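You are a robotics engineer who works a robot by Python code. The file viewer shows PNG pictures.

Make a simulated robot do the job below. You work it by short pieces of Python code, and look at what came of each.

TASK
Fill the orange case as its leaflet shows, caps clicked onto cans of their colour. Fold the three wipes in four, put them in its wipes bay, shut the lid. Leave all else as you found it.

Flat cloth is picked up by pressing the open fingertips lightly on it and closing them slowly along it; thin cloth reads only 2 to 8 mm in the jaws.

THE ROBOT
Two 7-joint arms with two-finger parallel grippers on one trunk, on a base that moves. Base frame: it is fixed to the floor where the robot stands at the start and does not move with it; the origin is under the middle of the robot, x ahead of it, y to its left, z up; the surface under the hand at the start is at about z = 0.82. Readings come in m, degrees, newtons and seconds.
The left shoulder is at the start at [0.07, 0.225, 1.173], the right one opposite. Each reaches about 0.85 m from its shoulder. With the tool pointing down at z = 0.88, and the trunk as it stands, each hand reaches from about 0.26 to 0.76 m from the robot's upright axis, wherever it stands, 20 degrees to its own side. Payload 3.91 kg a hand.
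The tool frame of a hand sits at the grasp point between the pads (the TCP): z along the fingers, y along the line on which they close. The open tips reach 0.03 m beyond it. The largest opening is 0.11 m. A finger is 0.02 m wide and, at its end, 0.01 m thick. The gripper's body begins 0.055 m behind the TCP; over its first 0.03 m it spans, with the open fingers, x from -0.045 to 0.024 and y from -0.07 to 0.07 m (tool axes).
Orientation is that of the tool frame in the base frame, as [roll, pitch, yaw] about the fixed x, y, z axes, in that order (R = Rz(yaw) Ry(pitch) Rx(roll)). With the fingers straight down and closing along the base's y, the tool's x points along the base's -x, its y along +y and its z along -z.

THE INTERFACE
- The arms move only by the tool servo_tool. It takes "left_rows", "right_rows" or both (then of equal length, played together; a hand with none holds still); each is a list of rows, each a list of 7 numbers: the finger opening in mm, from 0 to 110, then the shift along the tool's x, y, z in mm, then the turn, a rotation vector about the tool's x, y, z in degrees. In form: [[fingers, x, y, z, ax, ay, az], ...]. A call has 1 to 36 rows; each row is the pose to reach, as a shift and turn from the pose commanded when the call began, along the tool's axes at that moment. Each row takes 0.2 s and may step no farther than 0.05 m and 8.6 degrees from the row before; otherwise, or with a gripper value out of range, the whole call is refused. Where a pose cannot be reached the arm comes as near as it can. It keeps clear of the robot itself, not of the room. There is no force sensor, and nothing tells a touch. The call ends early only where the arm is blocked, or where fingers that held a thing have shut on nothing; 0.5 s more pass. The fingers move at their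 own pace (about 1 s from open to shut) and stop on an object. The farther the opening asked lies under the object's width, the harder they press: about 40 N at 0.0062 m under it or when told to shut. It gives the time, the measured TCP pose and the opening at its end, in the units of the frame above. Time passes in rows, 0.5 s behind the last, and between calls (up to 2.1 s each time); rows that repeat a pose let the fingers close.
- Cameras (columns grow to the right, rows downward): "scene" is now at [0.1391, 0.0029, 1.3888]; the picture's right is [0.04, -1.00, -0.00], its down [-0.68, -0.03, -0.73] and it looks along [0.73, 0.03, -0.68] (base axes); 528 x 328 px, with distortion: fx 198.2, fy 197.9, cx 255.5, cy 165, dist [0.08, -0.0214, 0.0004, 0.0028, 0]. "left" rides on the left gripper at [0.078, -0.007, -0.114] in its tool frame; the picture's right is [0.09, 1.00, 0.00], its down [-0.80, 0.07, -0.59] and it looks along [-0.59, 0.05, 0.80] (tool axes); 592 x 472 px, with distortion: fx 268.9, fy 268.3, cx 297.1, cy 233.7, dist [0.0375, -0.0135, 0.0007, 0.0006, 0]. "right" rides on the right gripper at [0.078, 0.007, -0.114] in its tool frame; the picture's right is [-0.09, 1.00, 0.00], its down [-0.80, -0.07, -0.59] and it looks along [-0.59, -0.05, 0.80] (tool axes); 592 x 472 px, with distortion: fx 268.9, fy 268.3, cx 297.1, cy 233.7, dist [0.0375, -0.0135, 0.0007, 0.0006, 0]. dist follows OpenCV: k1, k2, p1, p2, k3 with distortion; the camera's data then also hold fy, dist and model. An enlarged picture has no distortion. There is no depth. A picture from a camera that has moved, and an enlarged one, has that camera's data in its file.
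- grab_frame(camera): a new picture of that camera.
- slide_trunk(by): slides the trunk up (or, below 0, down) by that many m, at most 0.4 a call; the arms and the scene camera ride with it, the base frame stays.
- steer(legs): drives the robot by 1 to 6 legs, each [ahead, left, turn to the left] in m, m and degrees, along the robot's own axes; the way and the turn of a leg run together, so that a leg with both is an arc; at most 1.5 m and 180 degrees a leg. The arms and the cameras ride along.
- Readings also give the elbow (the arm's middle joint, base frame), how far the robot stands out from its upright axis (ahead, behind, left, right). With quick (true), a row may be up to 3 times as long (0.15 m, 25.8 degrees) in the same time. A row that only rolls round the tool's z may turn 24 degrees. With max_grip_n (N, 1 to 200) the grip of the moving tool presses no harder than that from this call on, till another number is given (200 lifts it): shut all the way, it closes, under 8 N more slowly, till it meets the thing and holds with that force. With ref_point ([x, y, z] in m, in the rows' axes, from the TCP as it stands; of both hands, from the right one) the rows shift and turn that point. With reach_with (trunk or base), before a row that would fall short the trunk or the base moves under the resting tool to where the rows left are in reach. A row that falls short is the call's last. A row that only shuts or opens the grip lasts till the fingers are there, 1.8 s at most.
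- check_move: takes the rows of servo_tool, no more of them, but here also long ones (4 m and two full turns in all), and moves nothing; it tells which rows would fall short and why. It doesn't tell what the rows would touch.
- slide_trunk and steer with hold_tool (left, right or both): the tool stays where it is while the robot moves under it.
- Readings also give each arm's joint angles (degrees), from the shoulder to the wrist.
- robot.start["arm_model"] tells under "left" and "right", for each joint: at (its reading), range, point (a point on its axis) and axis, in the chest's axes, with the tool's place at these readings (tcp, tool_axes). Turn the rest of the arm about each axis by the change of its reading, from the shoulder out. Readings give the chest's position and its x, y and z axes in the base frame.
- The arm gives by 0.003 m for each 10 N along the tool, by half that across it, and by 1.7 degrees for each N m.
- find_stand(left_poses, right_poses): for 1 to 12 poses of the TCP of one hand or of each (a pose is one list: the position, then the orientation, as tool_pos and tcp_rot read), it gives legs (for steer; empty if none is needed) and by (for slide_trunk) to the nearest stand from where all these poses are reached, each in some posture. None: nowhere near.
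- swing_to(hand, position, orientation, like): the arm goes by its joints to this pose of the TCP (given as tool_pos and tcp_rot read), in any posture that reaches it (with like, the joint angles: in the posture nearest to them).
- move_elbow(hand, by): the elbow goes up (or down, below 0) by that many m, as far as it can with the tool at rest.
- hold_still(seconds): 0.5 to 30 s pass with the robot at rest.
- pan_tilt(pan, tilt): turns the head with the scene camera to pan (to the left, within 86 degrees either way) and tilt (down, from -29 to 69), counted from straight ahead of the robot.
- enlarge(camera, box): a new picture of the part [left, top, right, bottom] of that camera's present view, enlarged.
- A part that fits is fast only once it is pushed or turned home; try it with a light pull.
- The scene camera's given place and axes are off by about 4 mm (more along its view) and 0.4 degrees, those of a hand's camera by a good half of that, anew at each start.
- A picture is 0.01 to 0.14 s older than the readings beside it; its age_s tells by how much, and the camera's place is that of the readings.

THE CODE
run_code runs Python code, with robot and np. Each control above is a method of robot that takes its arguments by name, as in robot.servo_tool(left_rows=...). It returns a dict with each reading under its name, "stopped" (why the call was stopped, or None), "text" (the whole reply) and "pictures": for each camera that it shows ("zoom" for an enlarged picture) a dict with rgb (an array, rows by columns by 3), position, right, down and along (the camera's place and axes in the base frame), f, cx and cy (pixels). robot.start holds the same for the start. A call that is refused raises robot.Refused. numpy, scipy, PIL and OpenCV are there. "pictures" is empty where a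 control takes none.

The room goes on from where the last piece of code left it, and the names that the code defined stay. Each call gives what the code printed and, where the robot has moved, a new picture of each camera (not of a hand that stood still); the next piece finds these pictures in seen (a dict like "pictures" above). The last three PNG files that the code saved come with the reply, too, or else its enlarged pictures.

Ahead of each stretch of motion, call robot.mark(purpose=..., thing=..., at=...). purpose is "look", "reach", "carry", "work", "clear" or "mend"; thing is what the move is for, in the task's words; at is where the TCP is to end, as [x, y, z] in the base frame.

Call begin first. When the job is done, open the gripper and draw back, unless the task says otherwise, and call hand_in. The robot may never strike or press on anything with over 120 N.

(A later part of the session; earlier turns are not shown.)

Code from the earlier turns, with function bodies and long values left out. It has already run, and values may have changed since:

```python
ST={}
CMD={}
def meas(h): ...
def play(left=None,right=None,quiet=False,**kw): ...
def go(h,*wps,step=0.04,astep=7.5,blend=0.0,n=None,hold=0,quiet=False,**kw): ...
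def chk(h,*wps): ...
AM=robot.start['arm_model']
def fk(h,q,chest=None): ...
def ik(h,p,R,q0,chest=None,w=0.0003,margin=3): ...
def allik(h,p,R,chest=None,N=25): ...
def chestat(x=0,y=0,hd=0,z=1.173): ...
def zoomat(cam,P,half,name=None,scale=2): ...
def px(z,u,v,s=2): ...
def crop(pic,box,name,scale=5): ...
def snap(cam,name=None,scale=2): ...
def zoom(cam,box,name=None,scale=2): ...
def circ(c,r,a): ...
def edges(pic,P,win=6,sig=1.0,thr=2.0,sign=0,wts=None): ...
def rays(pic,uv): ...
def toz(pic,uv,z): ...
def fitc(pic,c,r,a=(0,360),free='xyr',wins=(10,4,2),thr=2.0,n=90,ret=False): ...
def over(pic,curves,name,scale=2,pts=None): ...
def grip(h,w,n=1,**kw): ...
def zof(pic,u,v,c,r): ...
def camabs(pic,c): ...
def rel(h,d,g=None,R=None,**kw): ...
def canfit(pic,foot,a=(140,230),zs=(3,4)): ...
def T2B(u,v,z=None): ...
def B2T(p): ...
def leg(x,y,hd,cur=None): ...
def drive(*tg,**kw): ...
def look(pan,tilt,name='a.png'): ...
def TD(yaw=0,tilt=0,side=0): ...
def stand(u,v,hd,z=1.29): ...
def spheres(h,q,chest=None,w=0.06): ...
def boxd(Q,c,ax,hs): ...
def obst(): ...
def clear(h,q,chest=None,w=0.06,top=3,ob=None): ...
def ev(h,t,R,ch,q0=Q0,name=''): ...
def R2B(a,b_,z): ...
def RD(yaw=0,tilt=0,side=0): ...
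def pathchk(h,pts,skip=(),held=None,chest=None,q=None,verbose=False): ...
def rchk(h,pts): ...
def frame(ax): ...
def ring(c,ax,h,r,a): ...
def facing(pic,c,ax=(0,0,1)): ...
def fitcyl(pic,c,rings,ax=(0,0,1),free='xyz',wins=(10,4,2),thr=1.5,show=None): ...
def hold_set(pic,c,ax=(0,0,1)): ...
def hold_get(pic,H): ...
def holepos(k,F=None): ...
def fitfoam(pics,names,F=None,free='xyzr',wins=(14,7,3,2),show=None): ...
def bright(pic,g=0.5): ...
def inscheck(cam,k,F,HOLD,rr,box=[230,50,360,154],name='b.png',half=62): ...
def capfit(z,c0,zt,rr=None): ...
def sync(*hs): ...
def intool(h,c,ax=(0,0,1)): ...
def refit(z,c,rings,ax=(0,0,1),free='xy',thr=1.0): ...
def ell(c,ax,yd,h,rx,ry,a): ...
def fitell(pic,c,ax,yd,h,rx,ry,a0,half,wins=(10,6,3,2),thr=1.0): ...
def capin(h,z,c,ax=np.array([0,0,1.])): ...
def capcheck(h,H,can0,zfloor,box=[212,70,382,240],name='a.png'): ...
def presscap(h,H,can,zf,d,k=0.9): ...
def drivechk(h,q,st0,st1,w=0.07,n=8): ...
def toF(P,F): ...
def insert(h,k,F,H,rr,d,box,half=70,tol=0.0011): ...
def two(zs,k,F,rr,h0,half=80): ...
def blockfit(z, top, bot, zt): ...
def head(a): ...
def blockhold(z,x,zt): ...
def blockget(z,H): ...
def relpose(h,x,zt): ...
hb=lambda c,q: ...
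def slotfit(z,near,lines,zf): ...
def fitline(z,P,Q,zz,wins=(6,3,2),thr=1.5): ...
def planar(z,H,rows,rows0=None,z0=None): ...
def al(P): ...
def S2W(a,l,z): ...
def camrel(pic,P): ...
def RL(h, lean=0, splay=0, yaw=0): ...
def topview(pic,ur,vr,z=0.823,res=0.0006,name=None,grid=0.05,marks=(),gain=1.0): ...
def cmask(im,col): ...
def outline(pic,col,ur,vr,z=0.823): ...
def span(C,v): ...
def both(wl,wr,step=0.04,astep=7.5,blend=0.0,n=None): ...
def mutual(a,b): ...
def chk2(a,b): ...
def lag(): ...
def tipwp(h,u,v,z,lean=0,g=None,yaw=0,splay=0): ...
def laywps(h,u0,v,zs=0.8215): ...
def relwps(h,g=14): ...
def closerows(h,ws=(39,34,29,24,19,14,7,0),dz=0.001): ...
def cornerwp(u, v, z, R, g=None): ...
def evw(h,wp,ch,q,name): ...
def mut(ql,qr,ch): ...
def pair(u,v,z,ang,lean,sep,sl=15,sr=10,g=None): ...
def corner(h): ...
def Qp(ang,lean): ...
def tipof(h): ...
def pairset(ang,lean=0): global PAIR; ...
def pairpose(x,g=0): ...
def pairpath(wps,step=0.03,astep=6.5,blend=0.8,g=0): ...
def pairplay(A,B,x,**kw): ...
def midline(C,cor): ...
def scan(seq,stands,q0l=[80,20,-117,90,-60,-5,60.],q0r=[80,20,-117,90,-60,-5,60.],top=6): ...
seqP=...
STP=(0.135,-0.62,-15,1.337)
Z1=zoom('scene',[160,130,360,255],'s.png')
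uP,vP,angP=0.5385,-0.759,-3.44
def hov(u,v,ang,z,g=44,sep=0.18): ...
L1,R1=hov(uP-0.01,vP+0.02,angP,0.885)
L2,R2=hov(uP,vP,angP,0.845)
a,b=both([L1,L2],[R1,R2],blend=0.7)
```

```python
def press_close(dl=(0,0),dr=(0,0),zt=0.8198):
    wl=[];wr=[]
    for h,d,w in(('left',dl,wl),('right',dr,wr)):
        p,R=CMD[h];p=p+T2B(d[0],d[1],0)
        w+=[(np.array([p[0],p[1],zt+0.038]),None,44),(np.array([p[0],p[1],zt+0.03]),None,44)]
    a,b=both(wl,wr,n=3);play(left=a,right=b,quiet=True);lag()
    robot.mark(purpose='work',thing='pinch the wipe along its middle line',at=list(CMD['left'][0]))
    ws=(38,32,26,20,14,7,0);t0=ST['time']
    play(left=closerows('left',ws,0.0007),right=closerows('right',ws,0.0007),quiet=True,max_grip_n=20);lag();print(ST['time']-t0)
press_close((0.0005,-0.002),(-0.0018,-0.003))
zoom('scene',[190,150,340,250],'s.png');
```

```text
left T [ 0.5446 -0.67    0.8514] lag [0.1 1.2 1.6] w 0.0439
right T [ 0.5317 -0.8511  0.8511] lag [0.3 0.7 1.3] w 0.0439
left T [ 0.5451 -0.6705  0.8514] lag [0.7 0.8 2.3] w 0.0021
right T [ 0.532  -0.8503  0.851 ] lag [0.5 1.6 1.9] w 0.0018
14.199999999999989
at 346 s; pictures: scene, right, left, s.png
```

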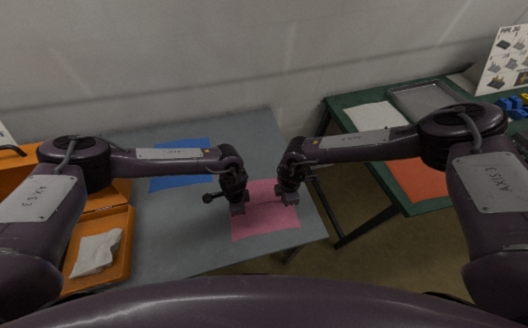

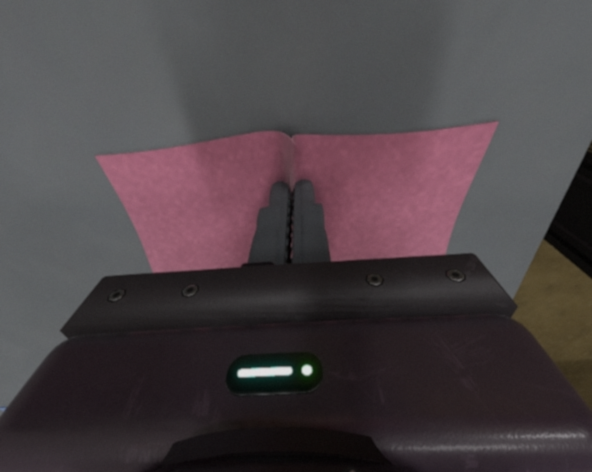

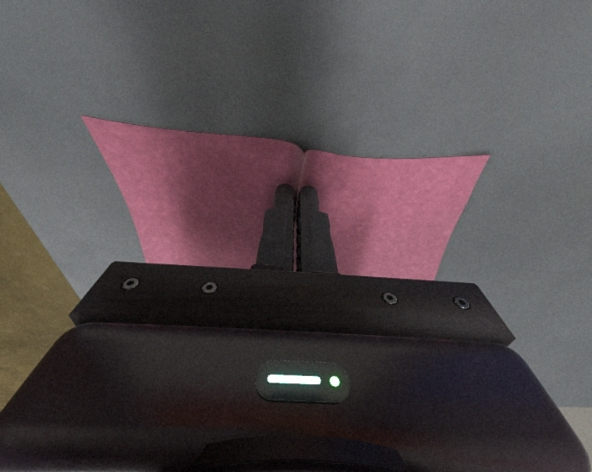

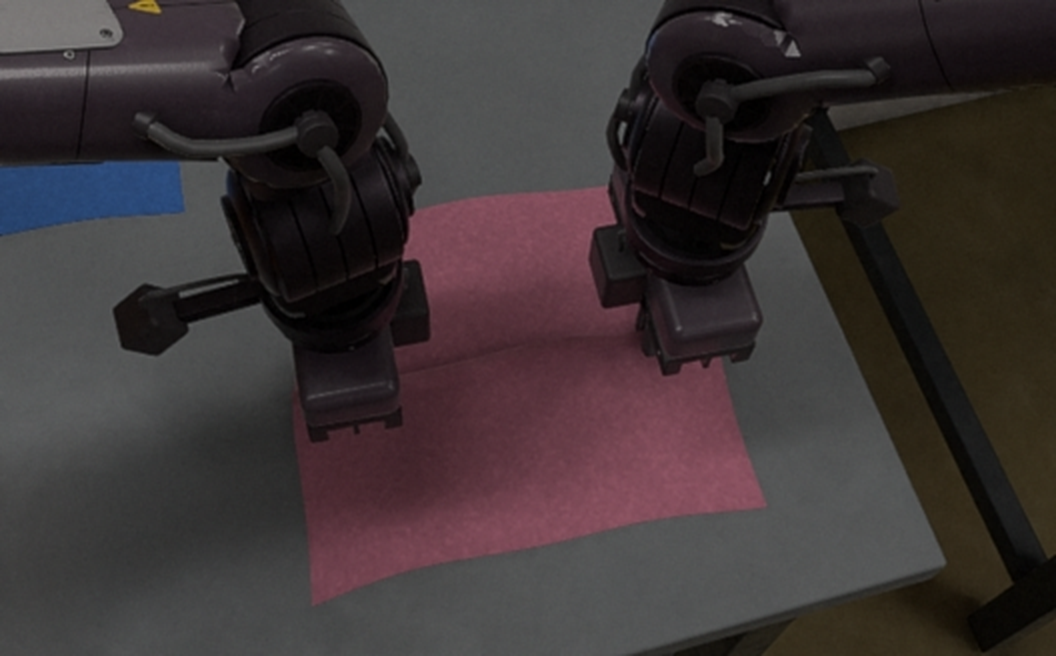

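```python
pairset(angP);x0=PAIR['now'].copy()
robot.mark(purpose='work',thing='fold the pink wipe in half',at=list(T2B(0.575,-0.655,0.857)))
vS=-0.745
A,B,xe=pairpath([(x0[0]-0.003,x0[1],0.885,angP,0),(0.49,-0.753,0.94,-1.5,0),(0.43,vS,0.944,0,0)],step=0.028,blend=0.9)
chk2(A,B)
pairplay(A,B,xe)
def layaway(u0,v,zs=0.8215): return [(u0+du,v,zs+dz,0,-ln) for du,dz,ln in [(0.02,0.098,3),(0.07,0.062,12),(0.115,0.024,21),(0.135,0.0085,24)]]
A,B,xe=pairpath(layaway(0.43,vS),step=0.02,blend=0.7)
chk2(A,B)
zoom('scene',[190,150,340,250],'s.png');
```

```text
pair [ 0.5378 -0.7615  0.8191 -3.44    0.    ] {'left': array([0.0011, 0.0906, 0.    ]), 'right': array([-0.0011, -0.0906,  0.    ])}
n 9 short 0.0 q_end [  78.   24. -100.  122.  -83.  -17.  113.] [(0.169, 'lidtop', 'upper', 0), (0.17, 'lidR', 'upper', 0), (0.244, 'lidback', 'upper', 0), (0.262, 'handle', 'upper', 4), (0.362, 'greencan', 'upper', 0)]
n 9 short 0.0 q_end [  95.   36. -117.  123.  -67.   -9.   70.] [(0.464, 'wall', 'body', 0), (0.506, 'lidR', 'body', 0), (0.511, 'lidtop', 'j5', 1), (0.527, 'lidback', 'body', 0), (0.66, 'handle', 'j5', 1)]
mutual (0.061, 'j5', 'j5', 8)
every row is in reach
left T [ 0.432  -0.6538  0.9742] lag [0.8 0.8 0.2] w 0.0021
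right T [ 0.4295 -0.8349  0.9743] lag [0.5 0.7 0.3] w 0.0021
n 10 short 0.0 q_end [  80.   12. -123.   65.  -61.   27.   70.] [(0.208, 'lidtop', 'upper', 7), (0.209, 'lidR', 'upper', 6), (0.268, 'lidback', 'cam', 9), (0.288, 'handle', 'upper', 4), (0.357, 'wall', 'j5', 9)]
n 10 short 0.0 q_end [  77.   -8. -136.   37.  -72.   39.   33.] [(0.358, 'wall', 'j5', 9), (0.432, 'lidR', 'j5', 9), (0.432, 'lidtop', 'j5', 9), (0.448, 'lidback', 'j5', 9), (0.581, 'handle', 'j5', 9)]
mutual (0.014, 'j5', 'j5', 9)
every row is in reach
at 349 s; pictures: scene, right, left, s.png
```

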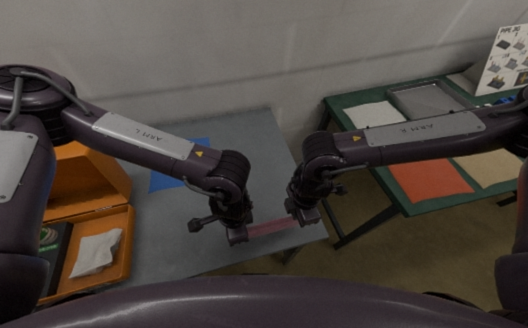

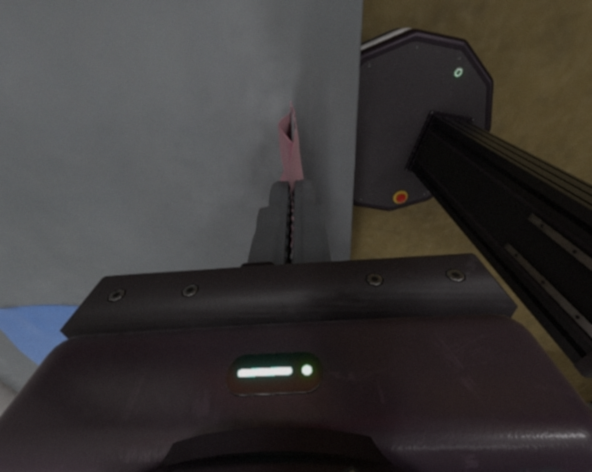

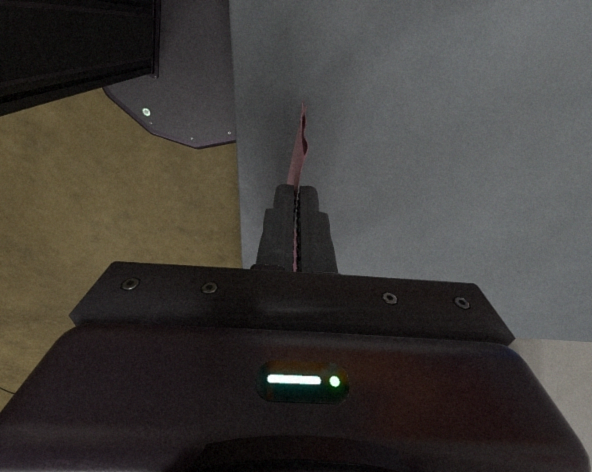

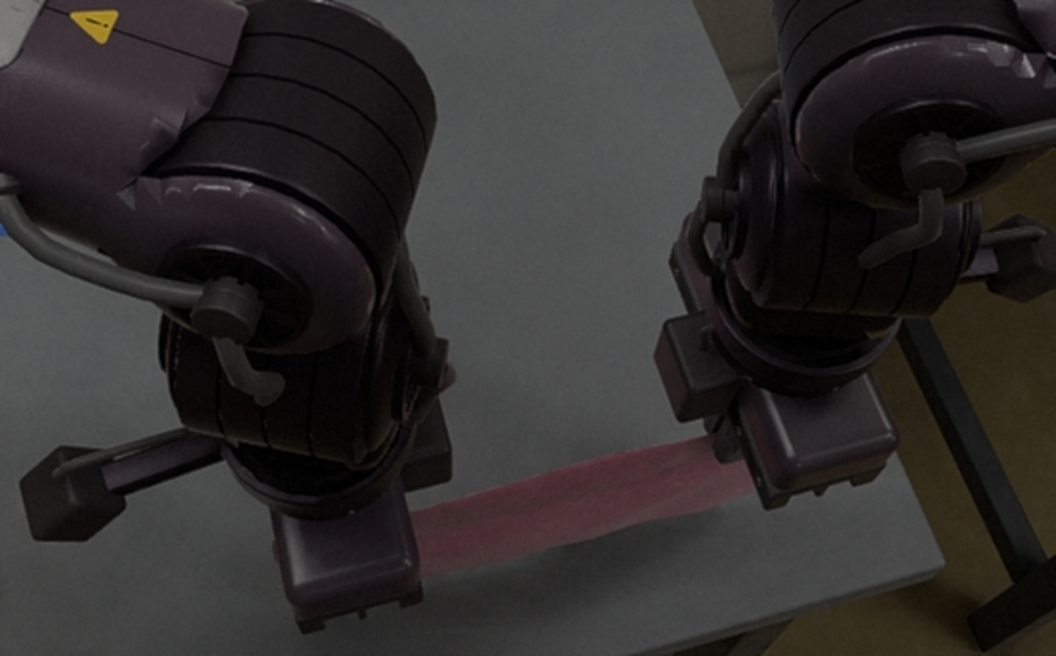

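```python
def layaway(u0,v,zs=0.8215): return [(u0+du,v,zs+dz,0,-ln) for du,dz,ln in [(0.02,0.098,2),(0.07,0.062,9),(0.113,0.024,16),(0.132,0.007,18)]]
A,B,xe=pairpath(layaway(0.43,vS),step=0.02,blend=0.7)
chk2(A,B)
pairplay(A,B,xe)
Z1=zoom('scene',[200,165,330,250],'s.png')
topview(Z1,(0.40,0.62),(-0.90,-0.60),name='t.png',res=0.0003,gain=1.3);
```

```text
n 10 short 0.0 q_end [  81.   16. -122.   74.  -59.   18.   75.] [(0.207, 'lidtop', 'upper', 8), (0.208, 'lidR', 'upper', 8), (0.272, 'lidback', 'upper', 7), (0.289, 'handle', 'upper', 5), (0.38, 'wall', 'j5', 9)]
n 10 short 0.0 q_end [  79.    2. -126.   53.  -68.   23.   39.] [(0.38, 'wall', 'j5', 9), (0.452, 'lidR', 'j5', 9), (0.452, 'lidtop', 'j5', 9), (0.471, 'lidback', 'j5', 9), (0.601, 'handle', 'j5', 9)]
mutual (0.037, 'j5', 'j5', 9)
every row is in reach
left T [ 0.5726 -0.6533  0.8565] lag [ 0.1  1.2 -0.2] w 0.0021
right T [ 0.57   -0.835   0.8582] lag [-0.2  0.6  0.8] w 0.0021
at 353 s; pictures: scene, right, left, s.png, t.png
```

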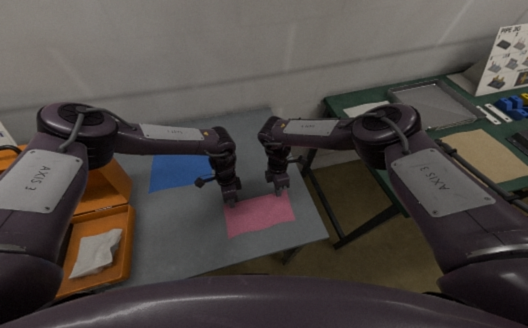

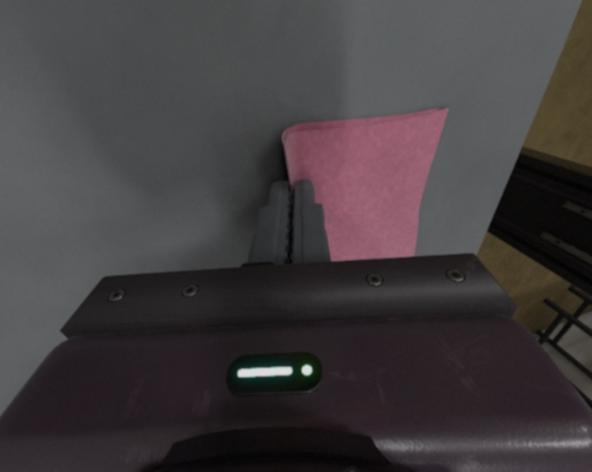

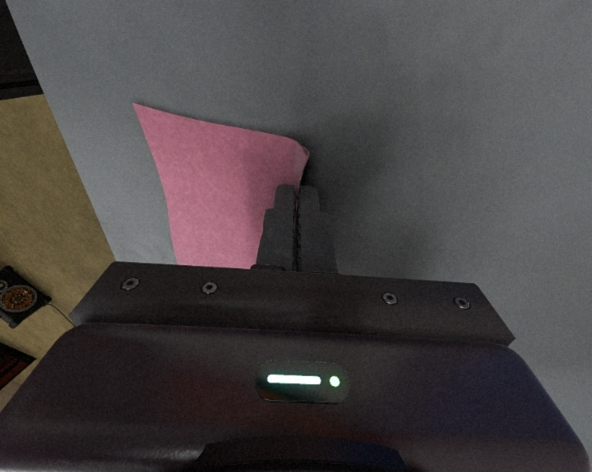

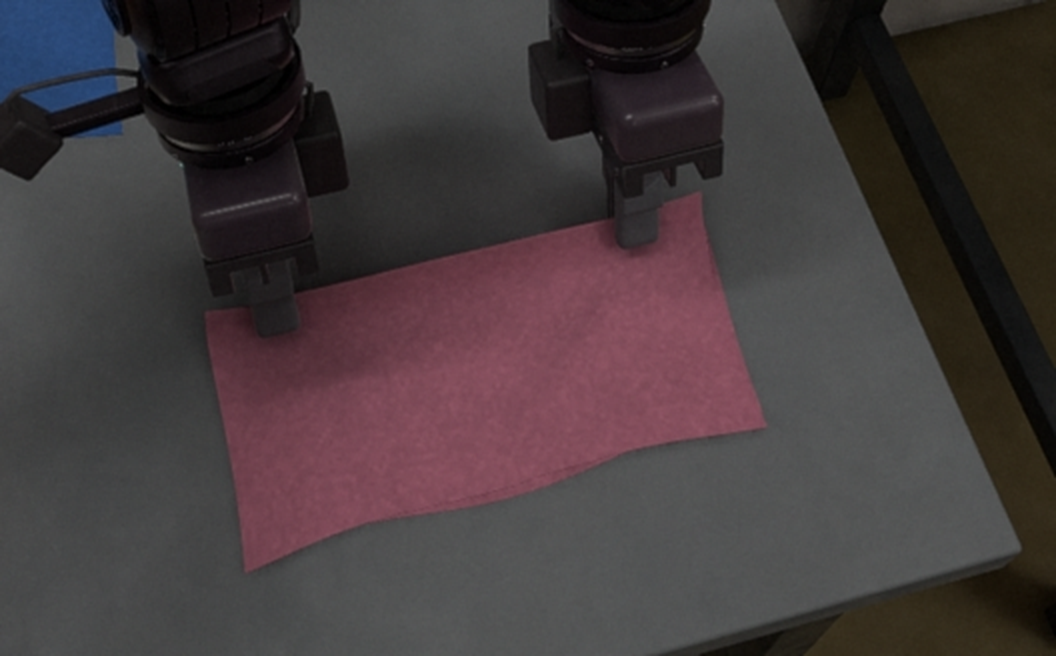

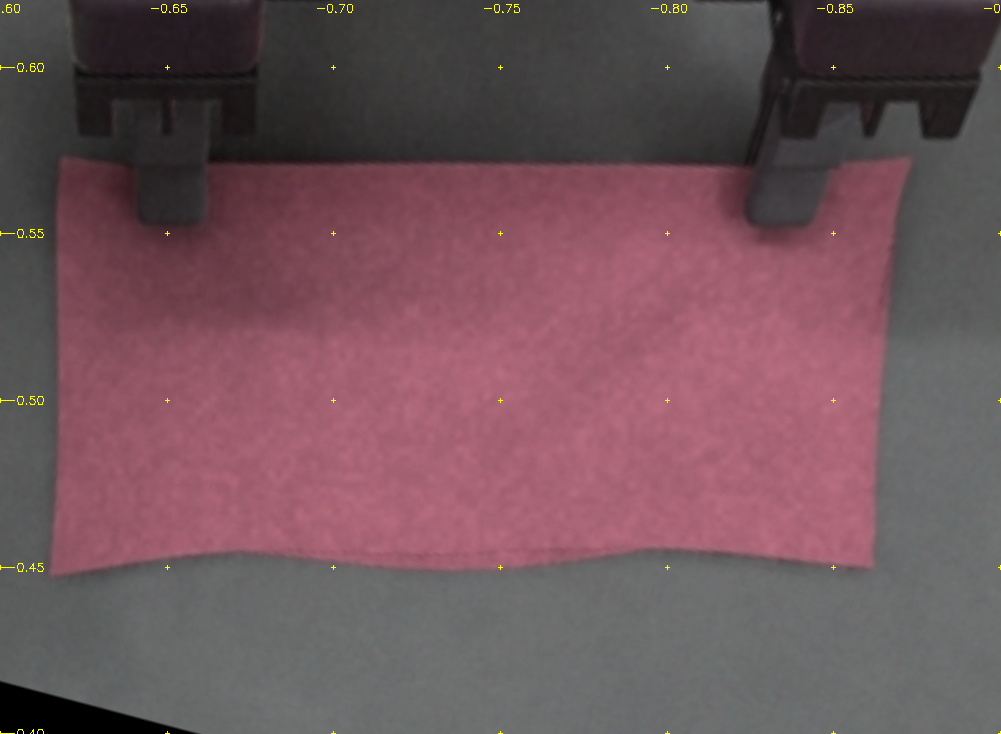

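```python
robot.mark(purpose='clear',thing='pink wipe',at=list(T2B(0.595,-0.655,0.885)))
play(left=[(*CMD['left'],14)],right=[(*CMD['right'],14)],quiet=True)
x0=PAIR['now'].copy()
w1=pairpose((x0[0]+0.02,x0[1],x0[2]+0.005,0,-16),14);w2=pairpose((x0[0]+0.028,x0[1],x0[2]+0.035,0,-8),22)
a,b=both([w1[0],w2[0]],[w1[1],w2[1]],step=0.015,blend=0.5)
chk2(a,b)
play(left=a,right=b,quiet=True);lag()
Z1=zoom('scene',[200,165,330,250],'s.png')
topview(Z1,(0.40,0.62),(-0.90,-0.60),name='t.png',res=0.0003,gain=1.3);
```

```text
n 5 short 0.0 q_end [  86.   20. -121.   84.  -59.    8.   80.] [(0.206, 'lidtop', 'upper', 0), (0.207, 'lidR', 'upper', 0), (0.271, 'lidback', 'cam', 1), (0.299, 'handle', 'upper', 4), (0.37, 'wall', 'j5', 1)]
n 5 short 0.0 q_end [  85.   10. -120.   68.  -65.   12.   45.] [(0.37, 'wall', 'j5', 1), (0.451, 'lidR', 'j5', 1), (0.451, 'lidtop', 'j5', 1), (0.469, 'lidback', 'j5', 1), (0.6, 'handle', 'j5', 1)]
mutual (0.037, 'j5', 'j5', 0)
every row is in reach
left T [ 0.5952 -0.6531  0.8928] lag [-0.3  1.3 -0.3] w 0.0221
right T [ 0.5924 -0.8348  0.8943] lag [-0.7  0.7  0.9] w 0.0223
at 356 s; pictures: scene, right, left, s.png, t.png
```

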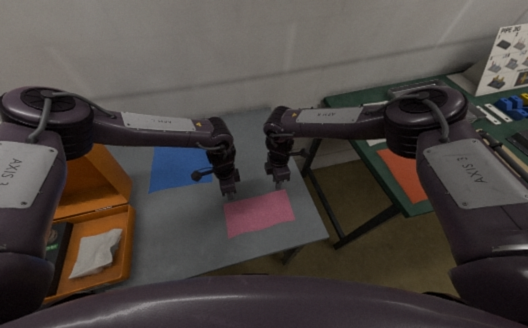

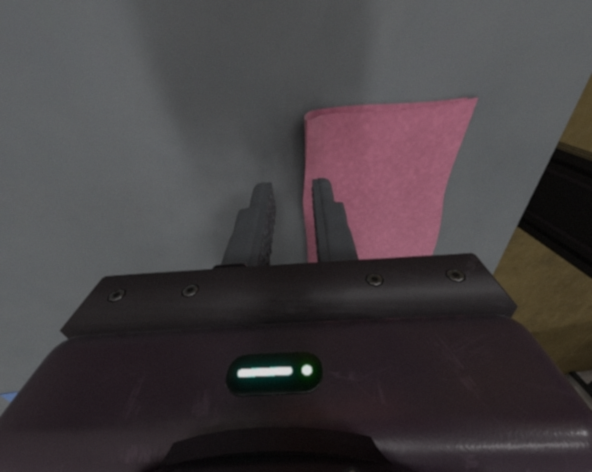

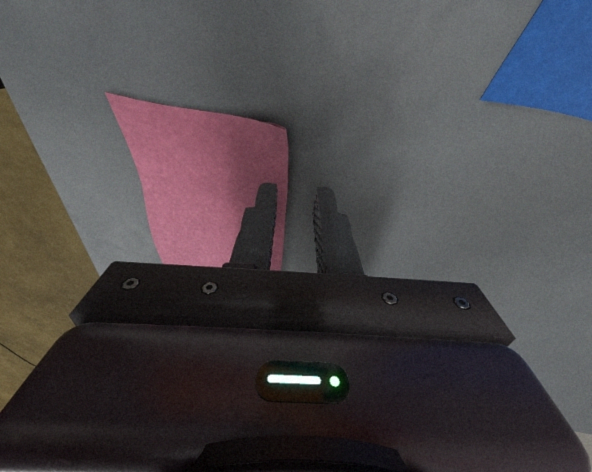

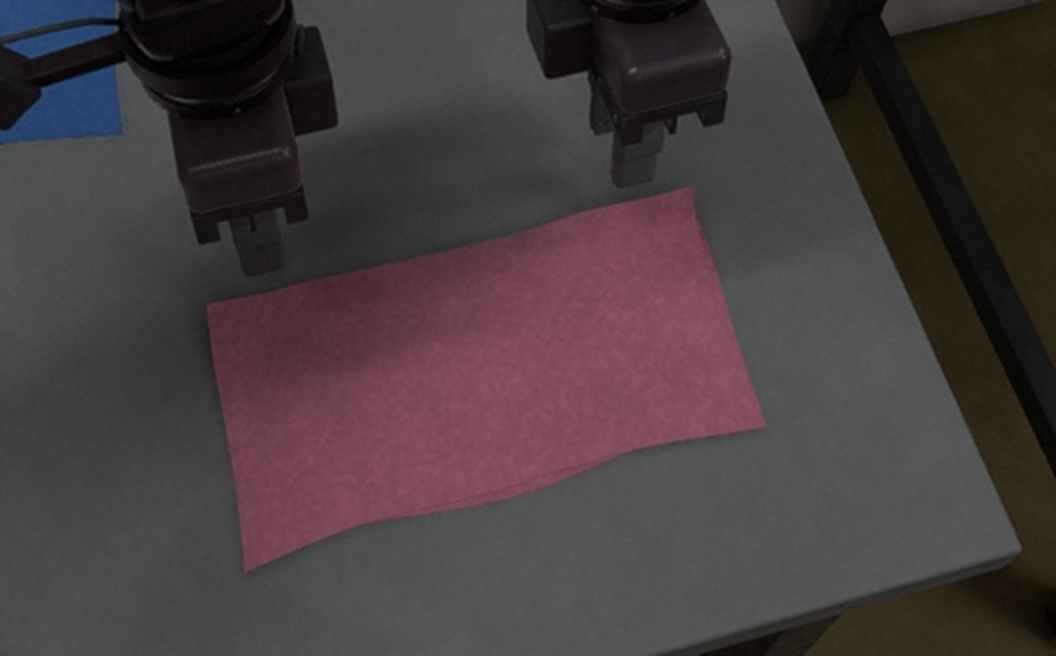

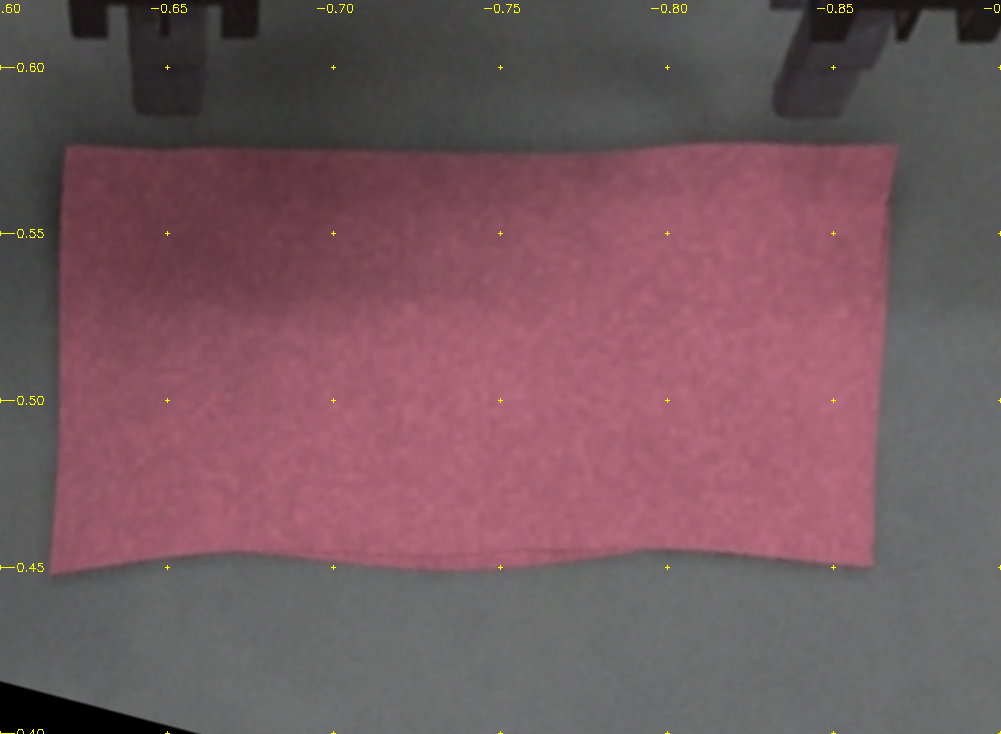

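```python
RF=TD(-179.9,7);RN=TD(0,22)
uf,vf,un,vn=0.576,-0.7465,0.4545,-0.7415
m1=pair(0.55,-0.745,0.87,-35,-3,0.165,3,8,30);m2=pair(0.52,-0.745,0.865,-72,0,0.125,6,17,38)
a,b=both([m1[0],m2[0],cornerwp(uf,vf,0.85,RF,40),cornerwp(uf,vf,0.84,RF,40)],[m1[1],m2[1],cornerwp(un,vn,0.845,RN,40),cornerwp(un,vn,0.832,RN,40)],blend=0.7,astep=8)
chk2(a,b)
```

```text
n 14 short 0.0 q_end [  91.   -3. -136.   75.  -45.   18.    7.] [(0.217, 'lidtop', 'upper', 0), (0.219, 'lidR', 'upper', 0), (0.279, 'lidback', 'cam', 0), (0.3, 'handle', 'upper', 0), (0.369, 'wall', 'cam', 10)]
n 14 short 0.0 q_end [  60.   26. -108.  110.  -54.  -55.  146.] [(0.4, 'wall', 'body', 0), (0.418, 'lidR', 'body', 13), (0.453, 'lidtop', 'body', 12), (0.469, 'lidback', 'body', 13), (0.581, 'loupe', 'body', 13)]
mutual (0.056, 'j5', 'j5', 0)
every row is in reach
at 356 s; pictures: scene
```

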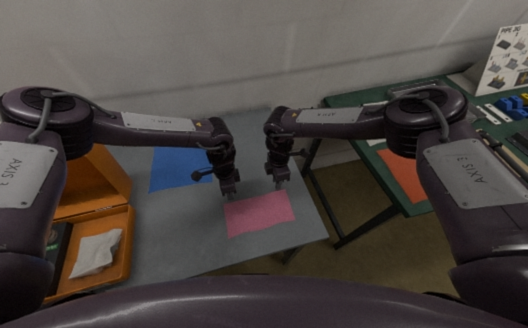

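```python
robot.mark(purpose='reach',thing='halved pink wipe, both ends of its middle line',at=list(T2B(0.57,-0.7465,0.852)))
play(left=a,right=b,quiet=True);lag()
print(corner('left'),corner('right'))
def edgeview(h,half=0.04,gain=1.4):
    c=corner(h);z=zoom(h,[170,90,420,290],None)
    topview(z,(c[0]-half,c[0]+half),(c[1]-0.065,c[1]+0.065),z=0.823,name=h+'_t.png',res=0.00015,grid=0.01,marks=[c[:2]],gain=gain)
    cam=B2T(z['position']);print(h,'slope',(cam[0]-c[0])/(cam[2]-c[2]),'parallax',(cam[0]-c[0])/(cam[2]-c[2])*(c[2]-0.823))
    p=robot.grab_frame(camera=h)['pictures'][h];return p
pl=edgeview('left');pr=edgeview('right')
topview(pr,(0.40,0.62),(-0.90,-0.60),name='t.png',res=0.0003,gain=1.3,marks=[corner('right')[:2]]);
```

```text
left T [ 0.5702 -0.7459  0.8707] lag [ 0.4  0.7 -0.3] w 0.0409
right T [ 0.4525 -0.7407  0.8638] lag [-0.1  0.8  0.2] w 0.0382
[ 0.5764 -0.7457  0.8397] [ 0.4545 -0.7407  0.8322]
left slope 0.6348774457690544 parallax 0.010598920362620227
right slope -1.0756828608083926 parallax -0.009941351755876609
at 360 s; pictures: scene, right, left, left_t.png, right_t.png, t.png
```

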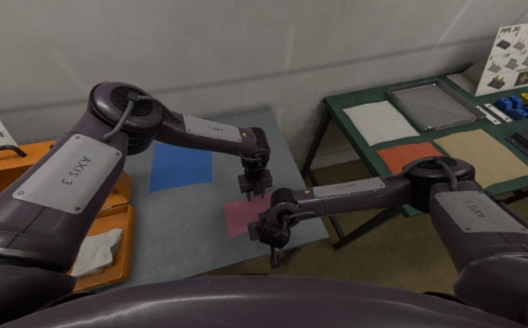

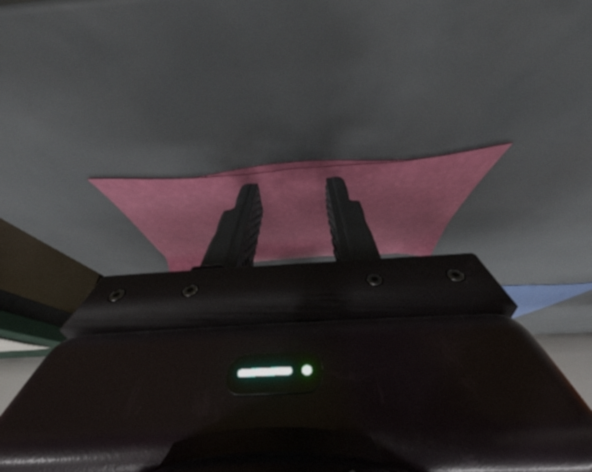

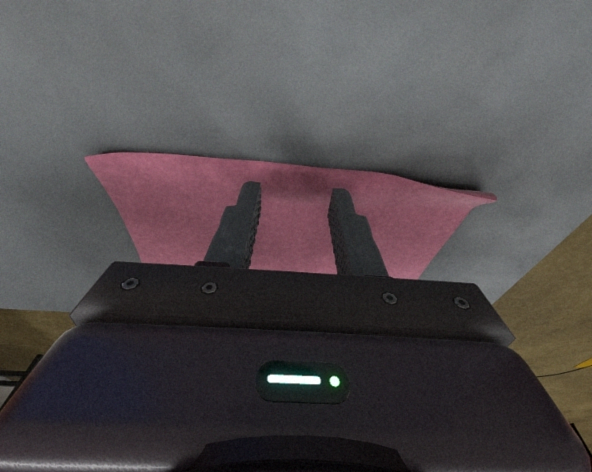

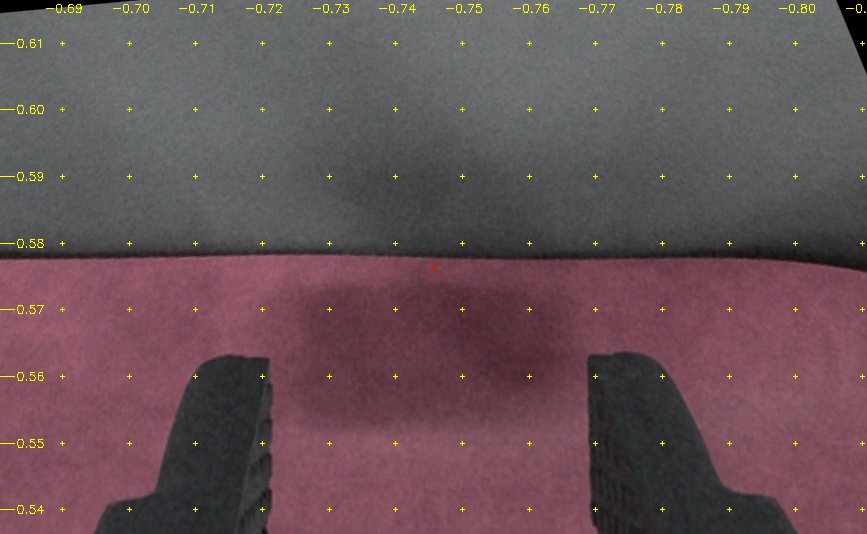

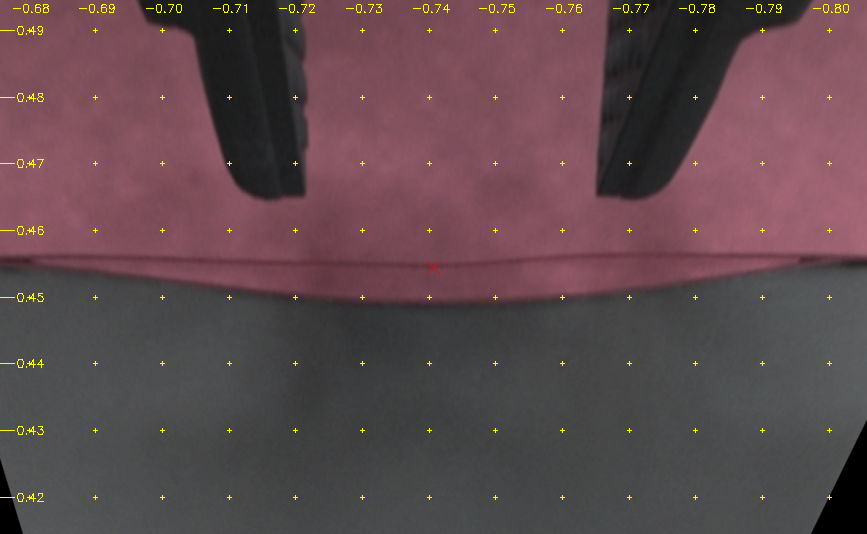

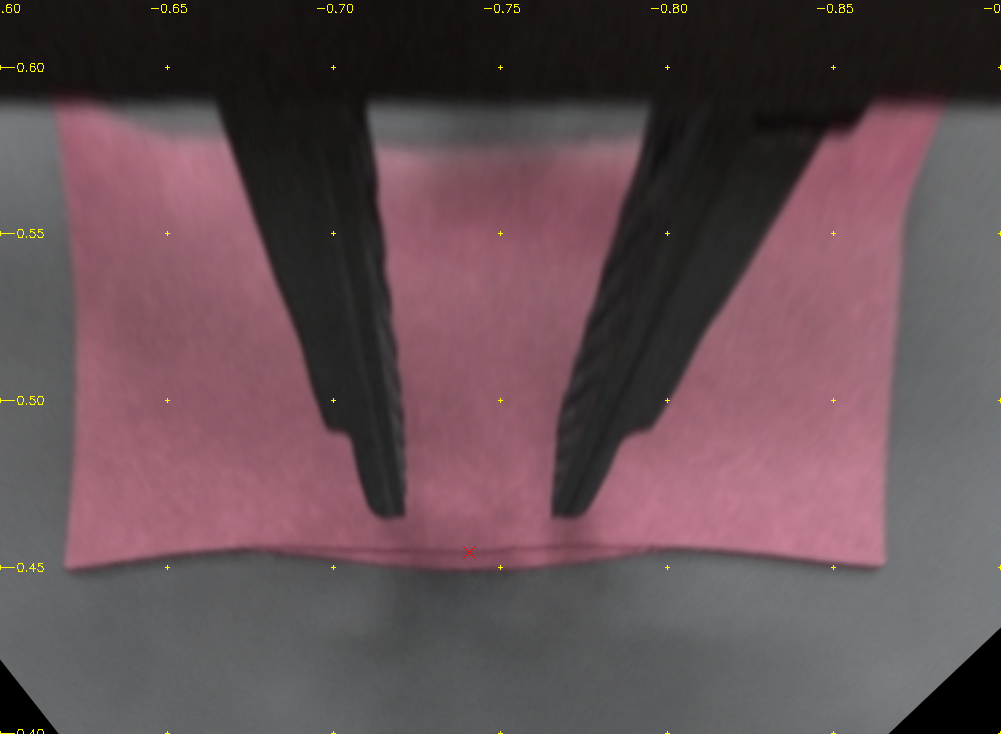

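```python
uf,un=0.5795,0.4515
a,b=both([cornerwp(uf,vf,0.828,RF,40),cornerwp(uf,vf,0.8199,RF,40)],[cornerwp(un,vn,0.825,RN,40),cornerwp(un,vn,0.8193,RN,40)],n=4)
play(left=a,right=b,quiet=True);lag()
print(corner('left'),corner('right'))
zoom('left',[210,120,390,264],'l.png');zoom('right',[210,120,390,264],'r.png');
```

```text
left T [ 0.5739 -0.7457  0.8524] lag [0.6 0.9 1.5] w 0.0389
right T [ 0.4497 -0.7405  0.8522] lag [0.  1.1 1.3] w 0.0382
[ 0.5802 -0.7456  0.8214] [ 0.4517 -0.7404  0.8206]
at 362 s; pictures: scene, right, left, l.png, r.png
```

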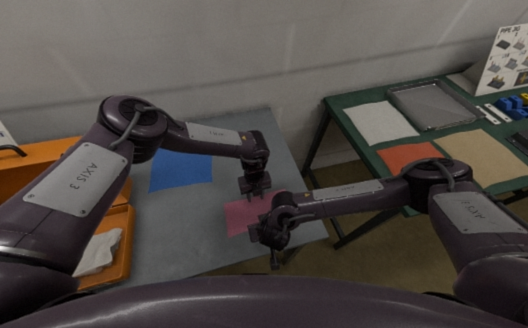

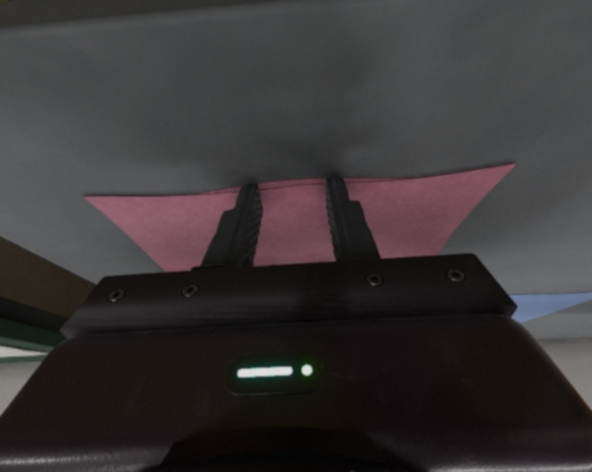

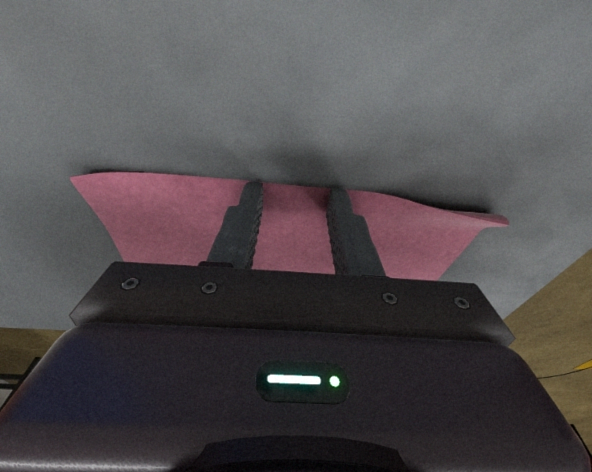

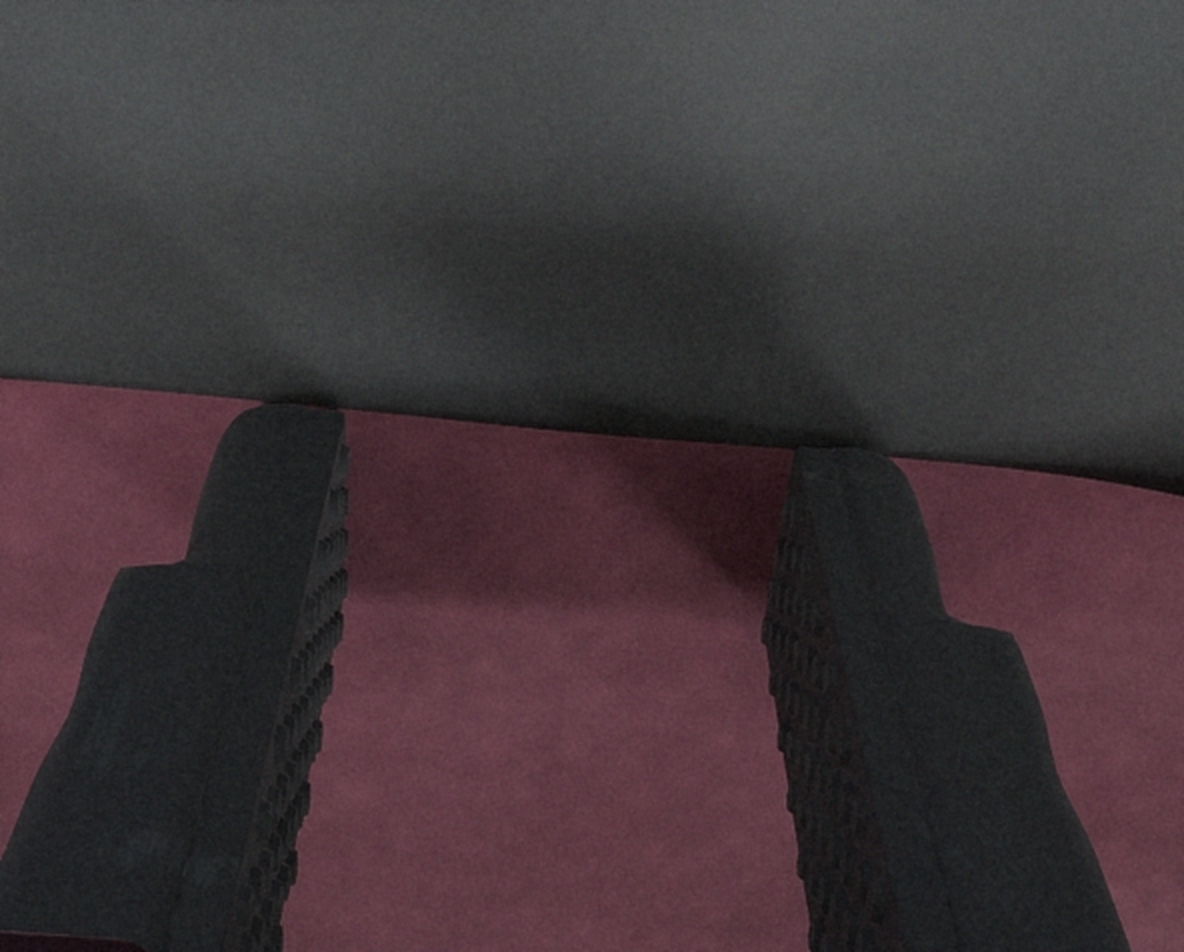

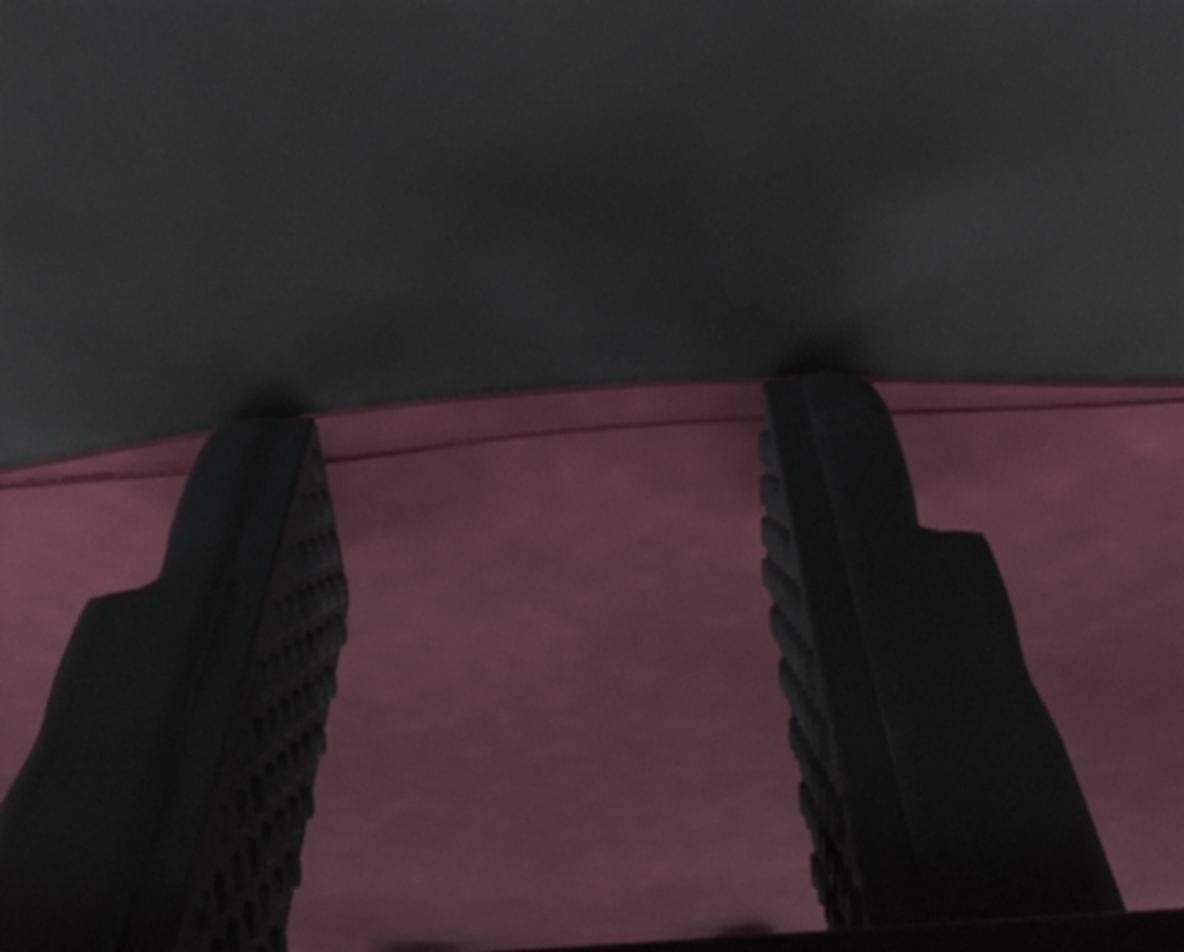

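```python
robot.mark(purpose='work',thing='pinch both layers of the pink wipe across its middle',at=list(CMD['left'][0]))
ws=(33,27,21)
play(left=closerows('left',ws,0.0005),right=closerows('right',ws,0.0005),quiet=True,max_grip_n=20);lag()
zoom('left',[210,120,390,264],'l.png');zoom('right',[210,120,390,264],'r.png');
```

```text
left T [ 0.5735 -0.7458  0.8525] lag [0.2 0.8 2.1] w 0.0186
right T [ 0.4495 -0.7403  0.8521] lag [-0.2  1.2  1.7] w 0.0209
at 365 s; pictures: scene, right, left, l.png, r.png
```

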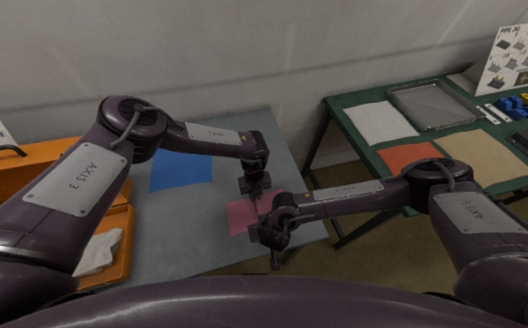

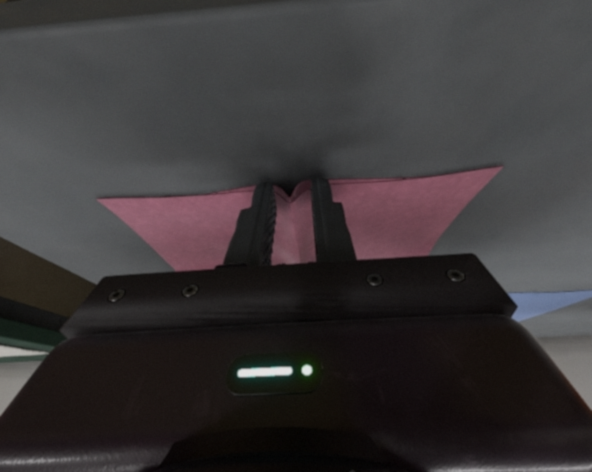

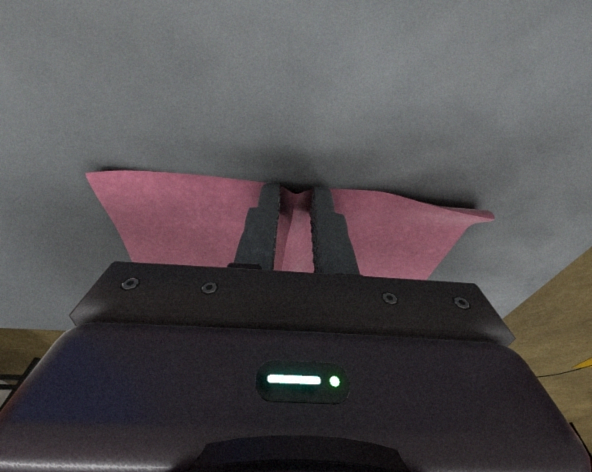

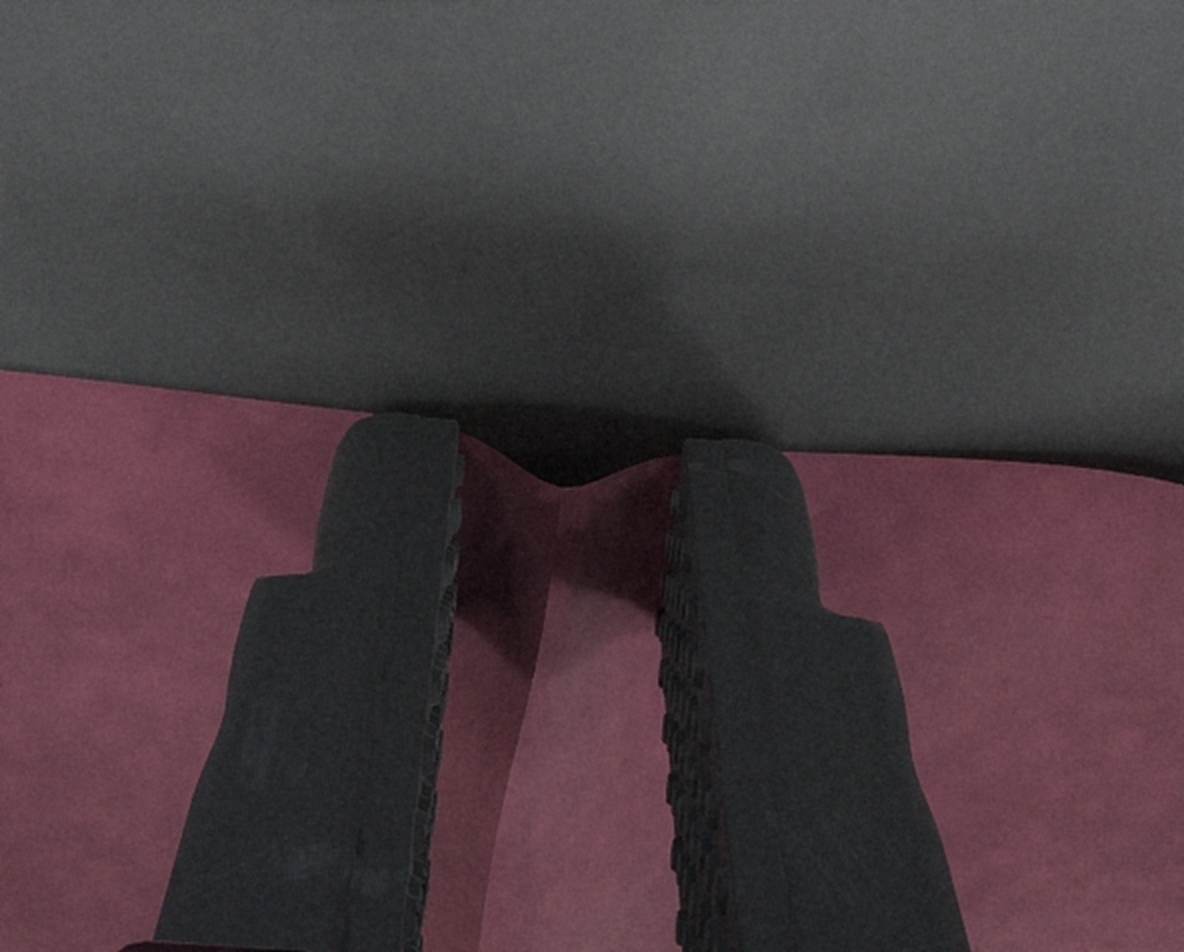

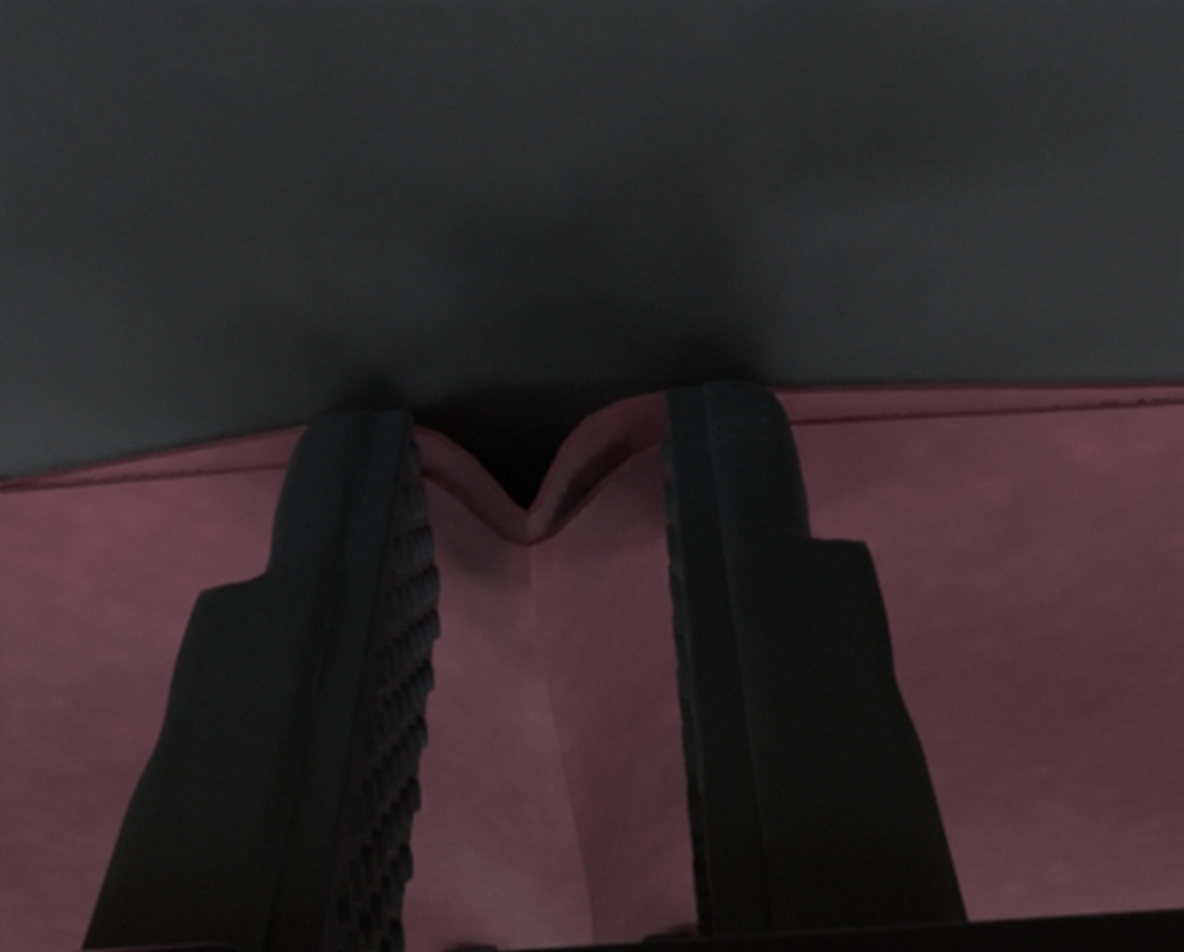

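```python
ws=(14,7,0)
play(left=closerows('left',ws,0.0003),right=closerows('right',ws,0.0003),quiet=True,max_grip_n=20);lag()
zoom('left',[210,120,390,264],'l.png');zoom('right',[210,120,390,264],'r.png');
```

```text
left T [ 0.5737 -0.7453  0.8524] lag [0.3 1.3 2.3] w 0.0028
right T [ 0.4496 -0.7402  0.852 ] lag [-0.1  1.3  1.9] w 0.0035
at 368 s; pictures: scene, right, left, l.png, r.png
```

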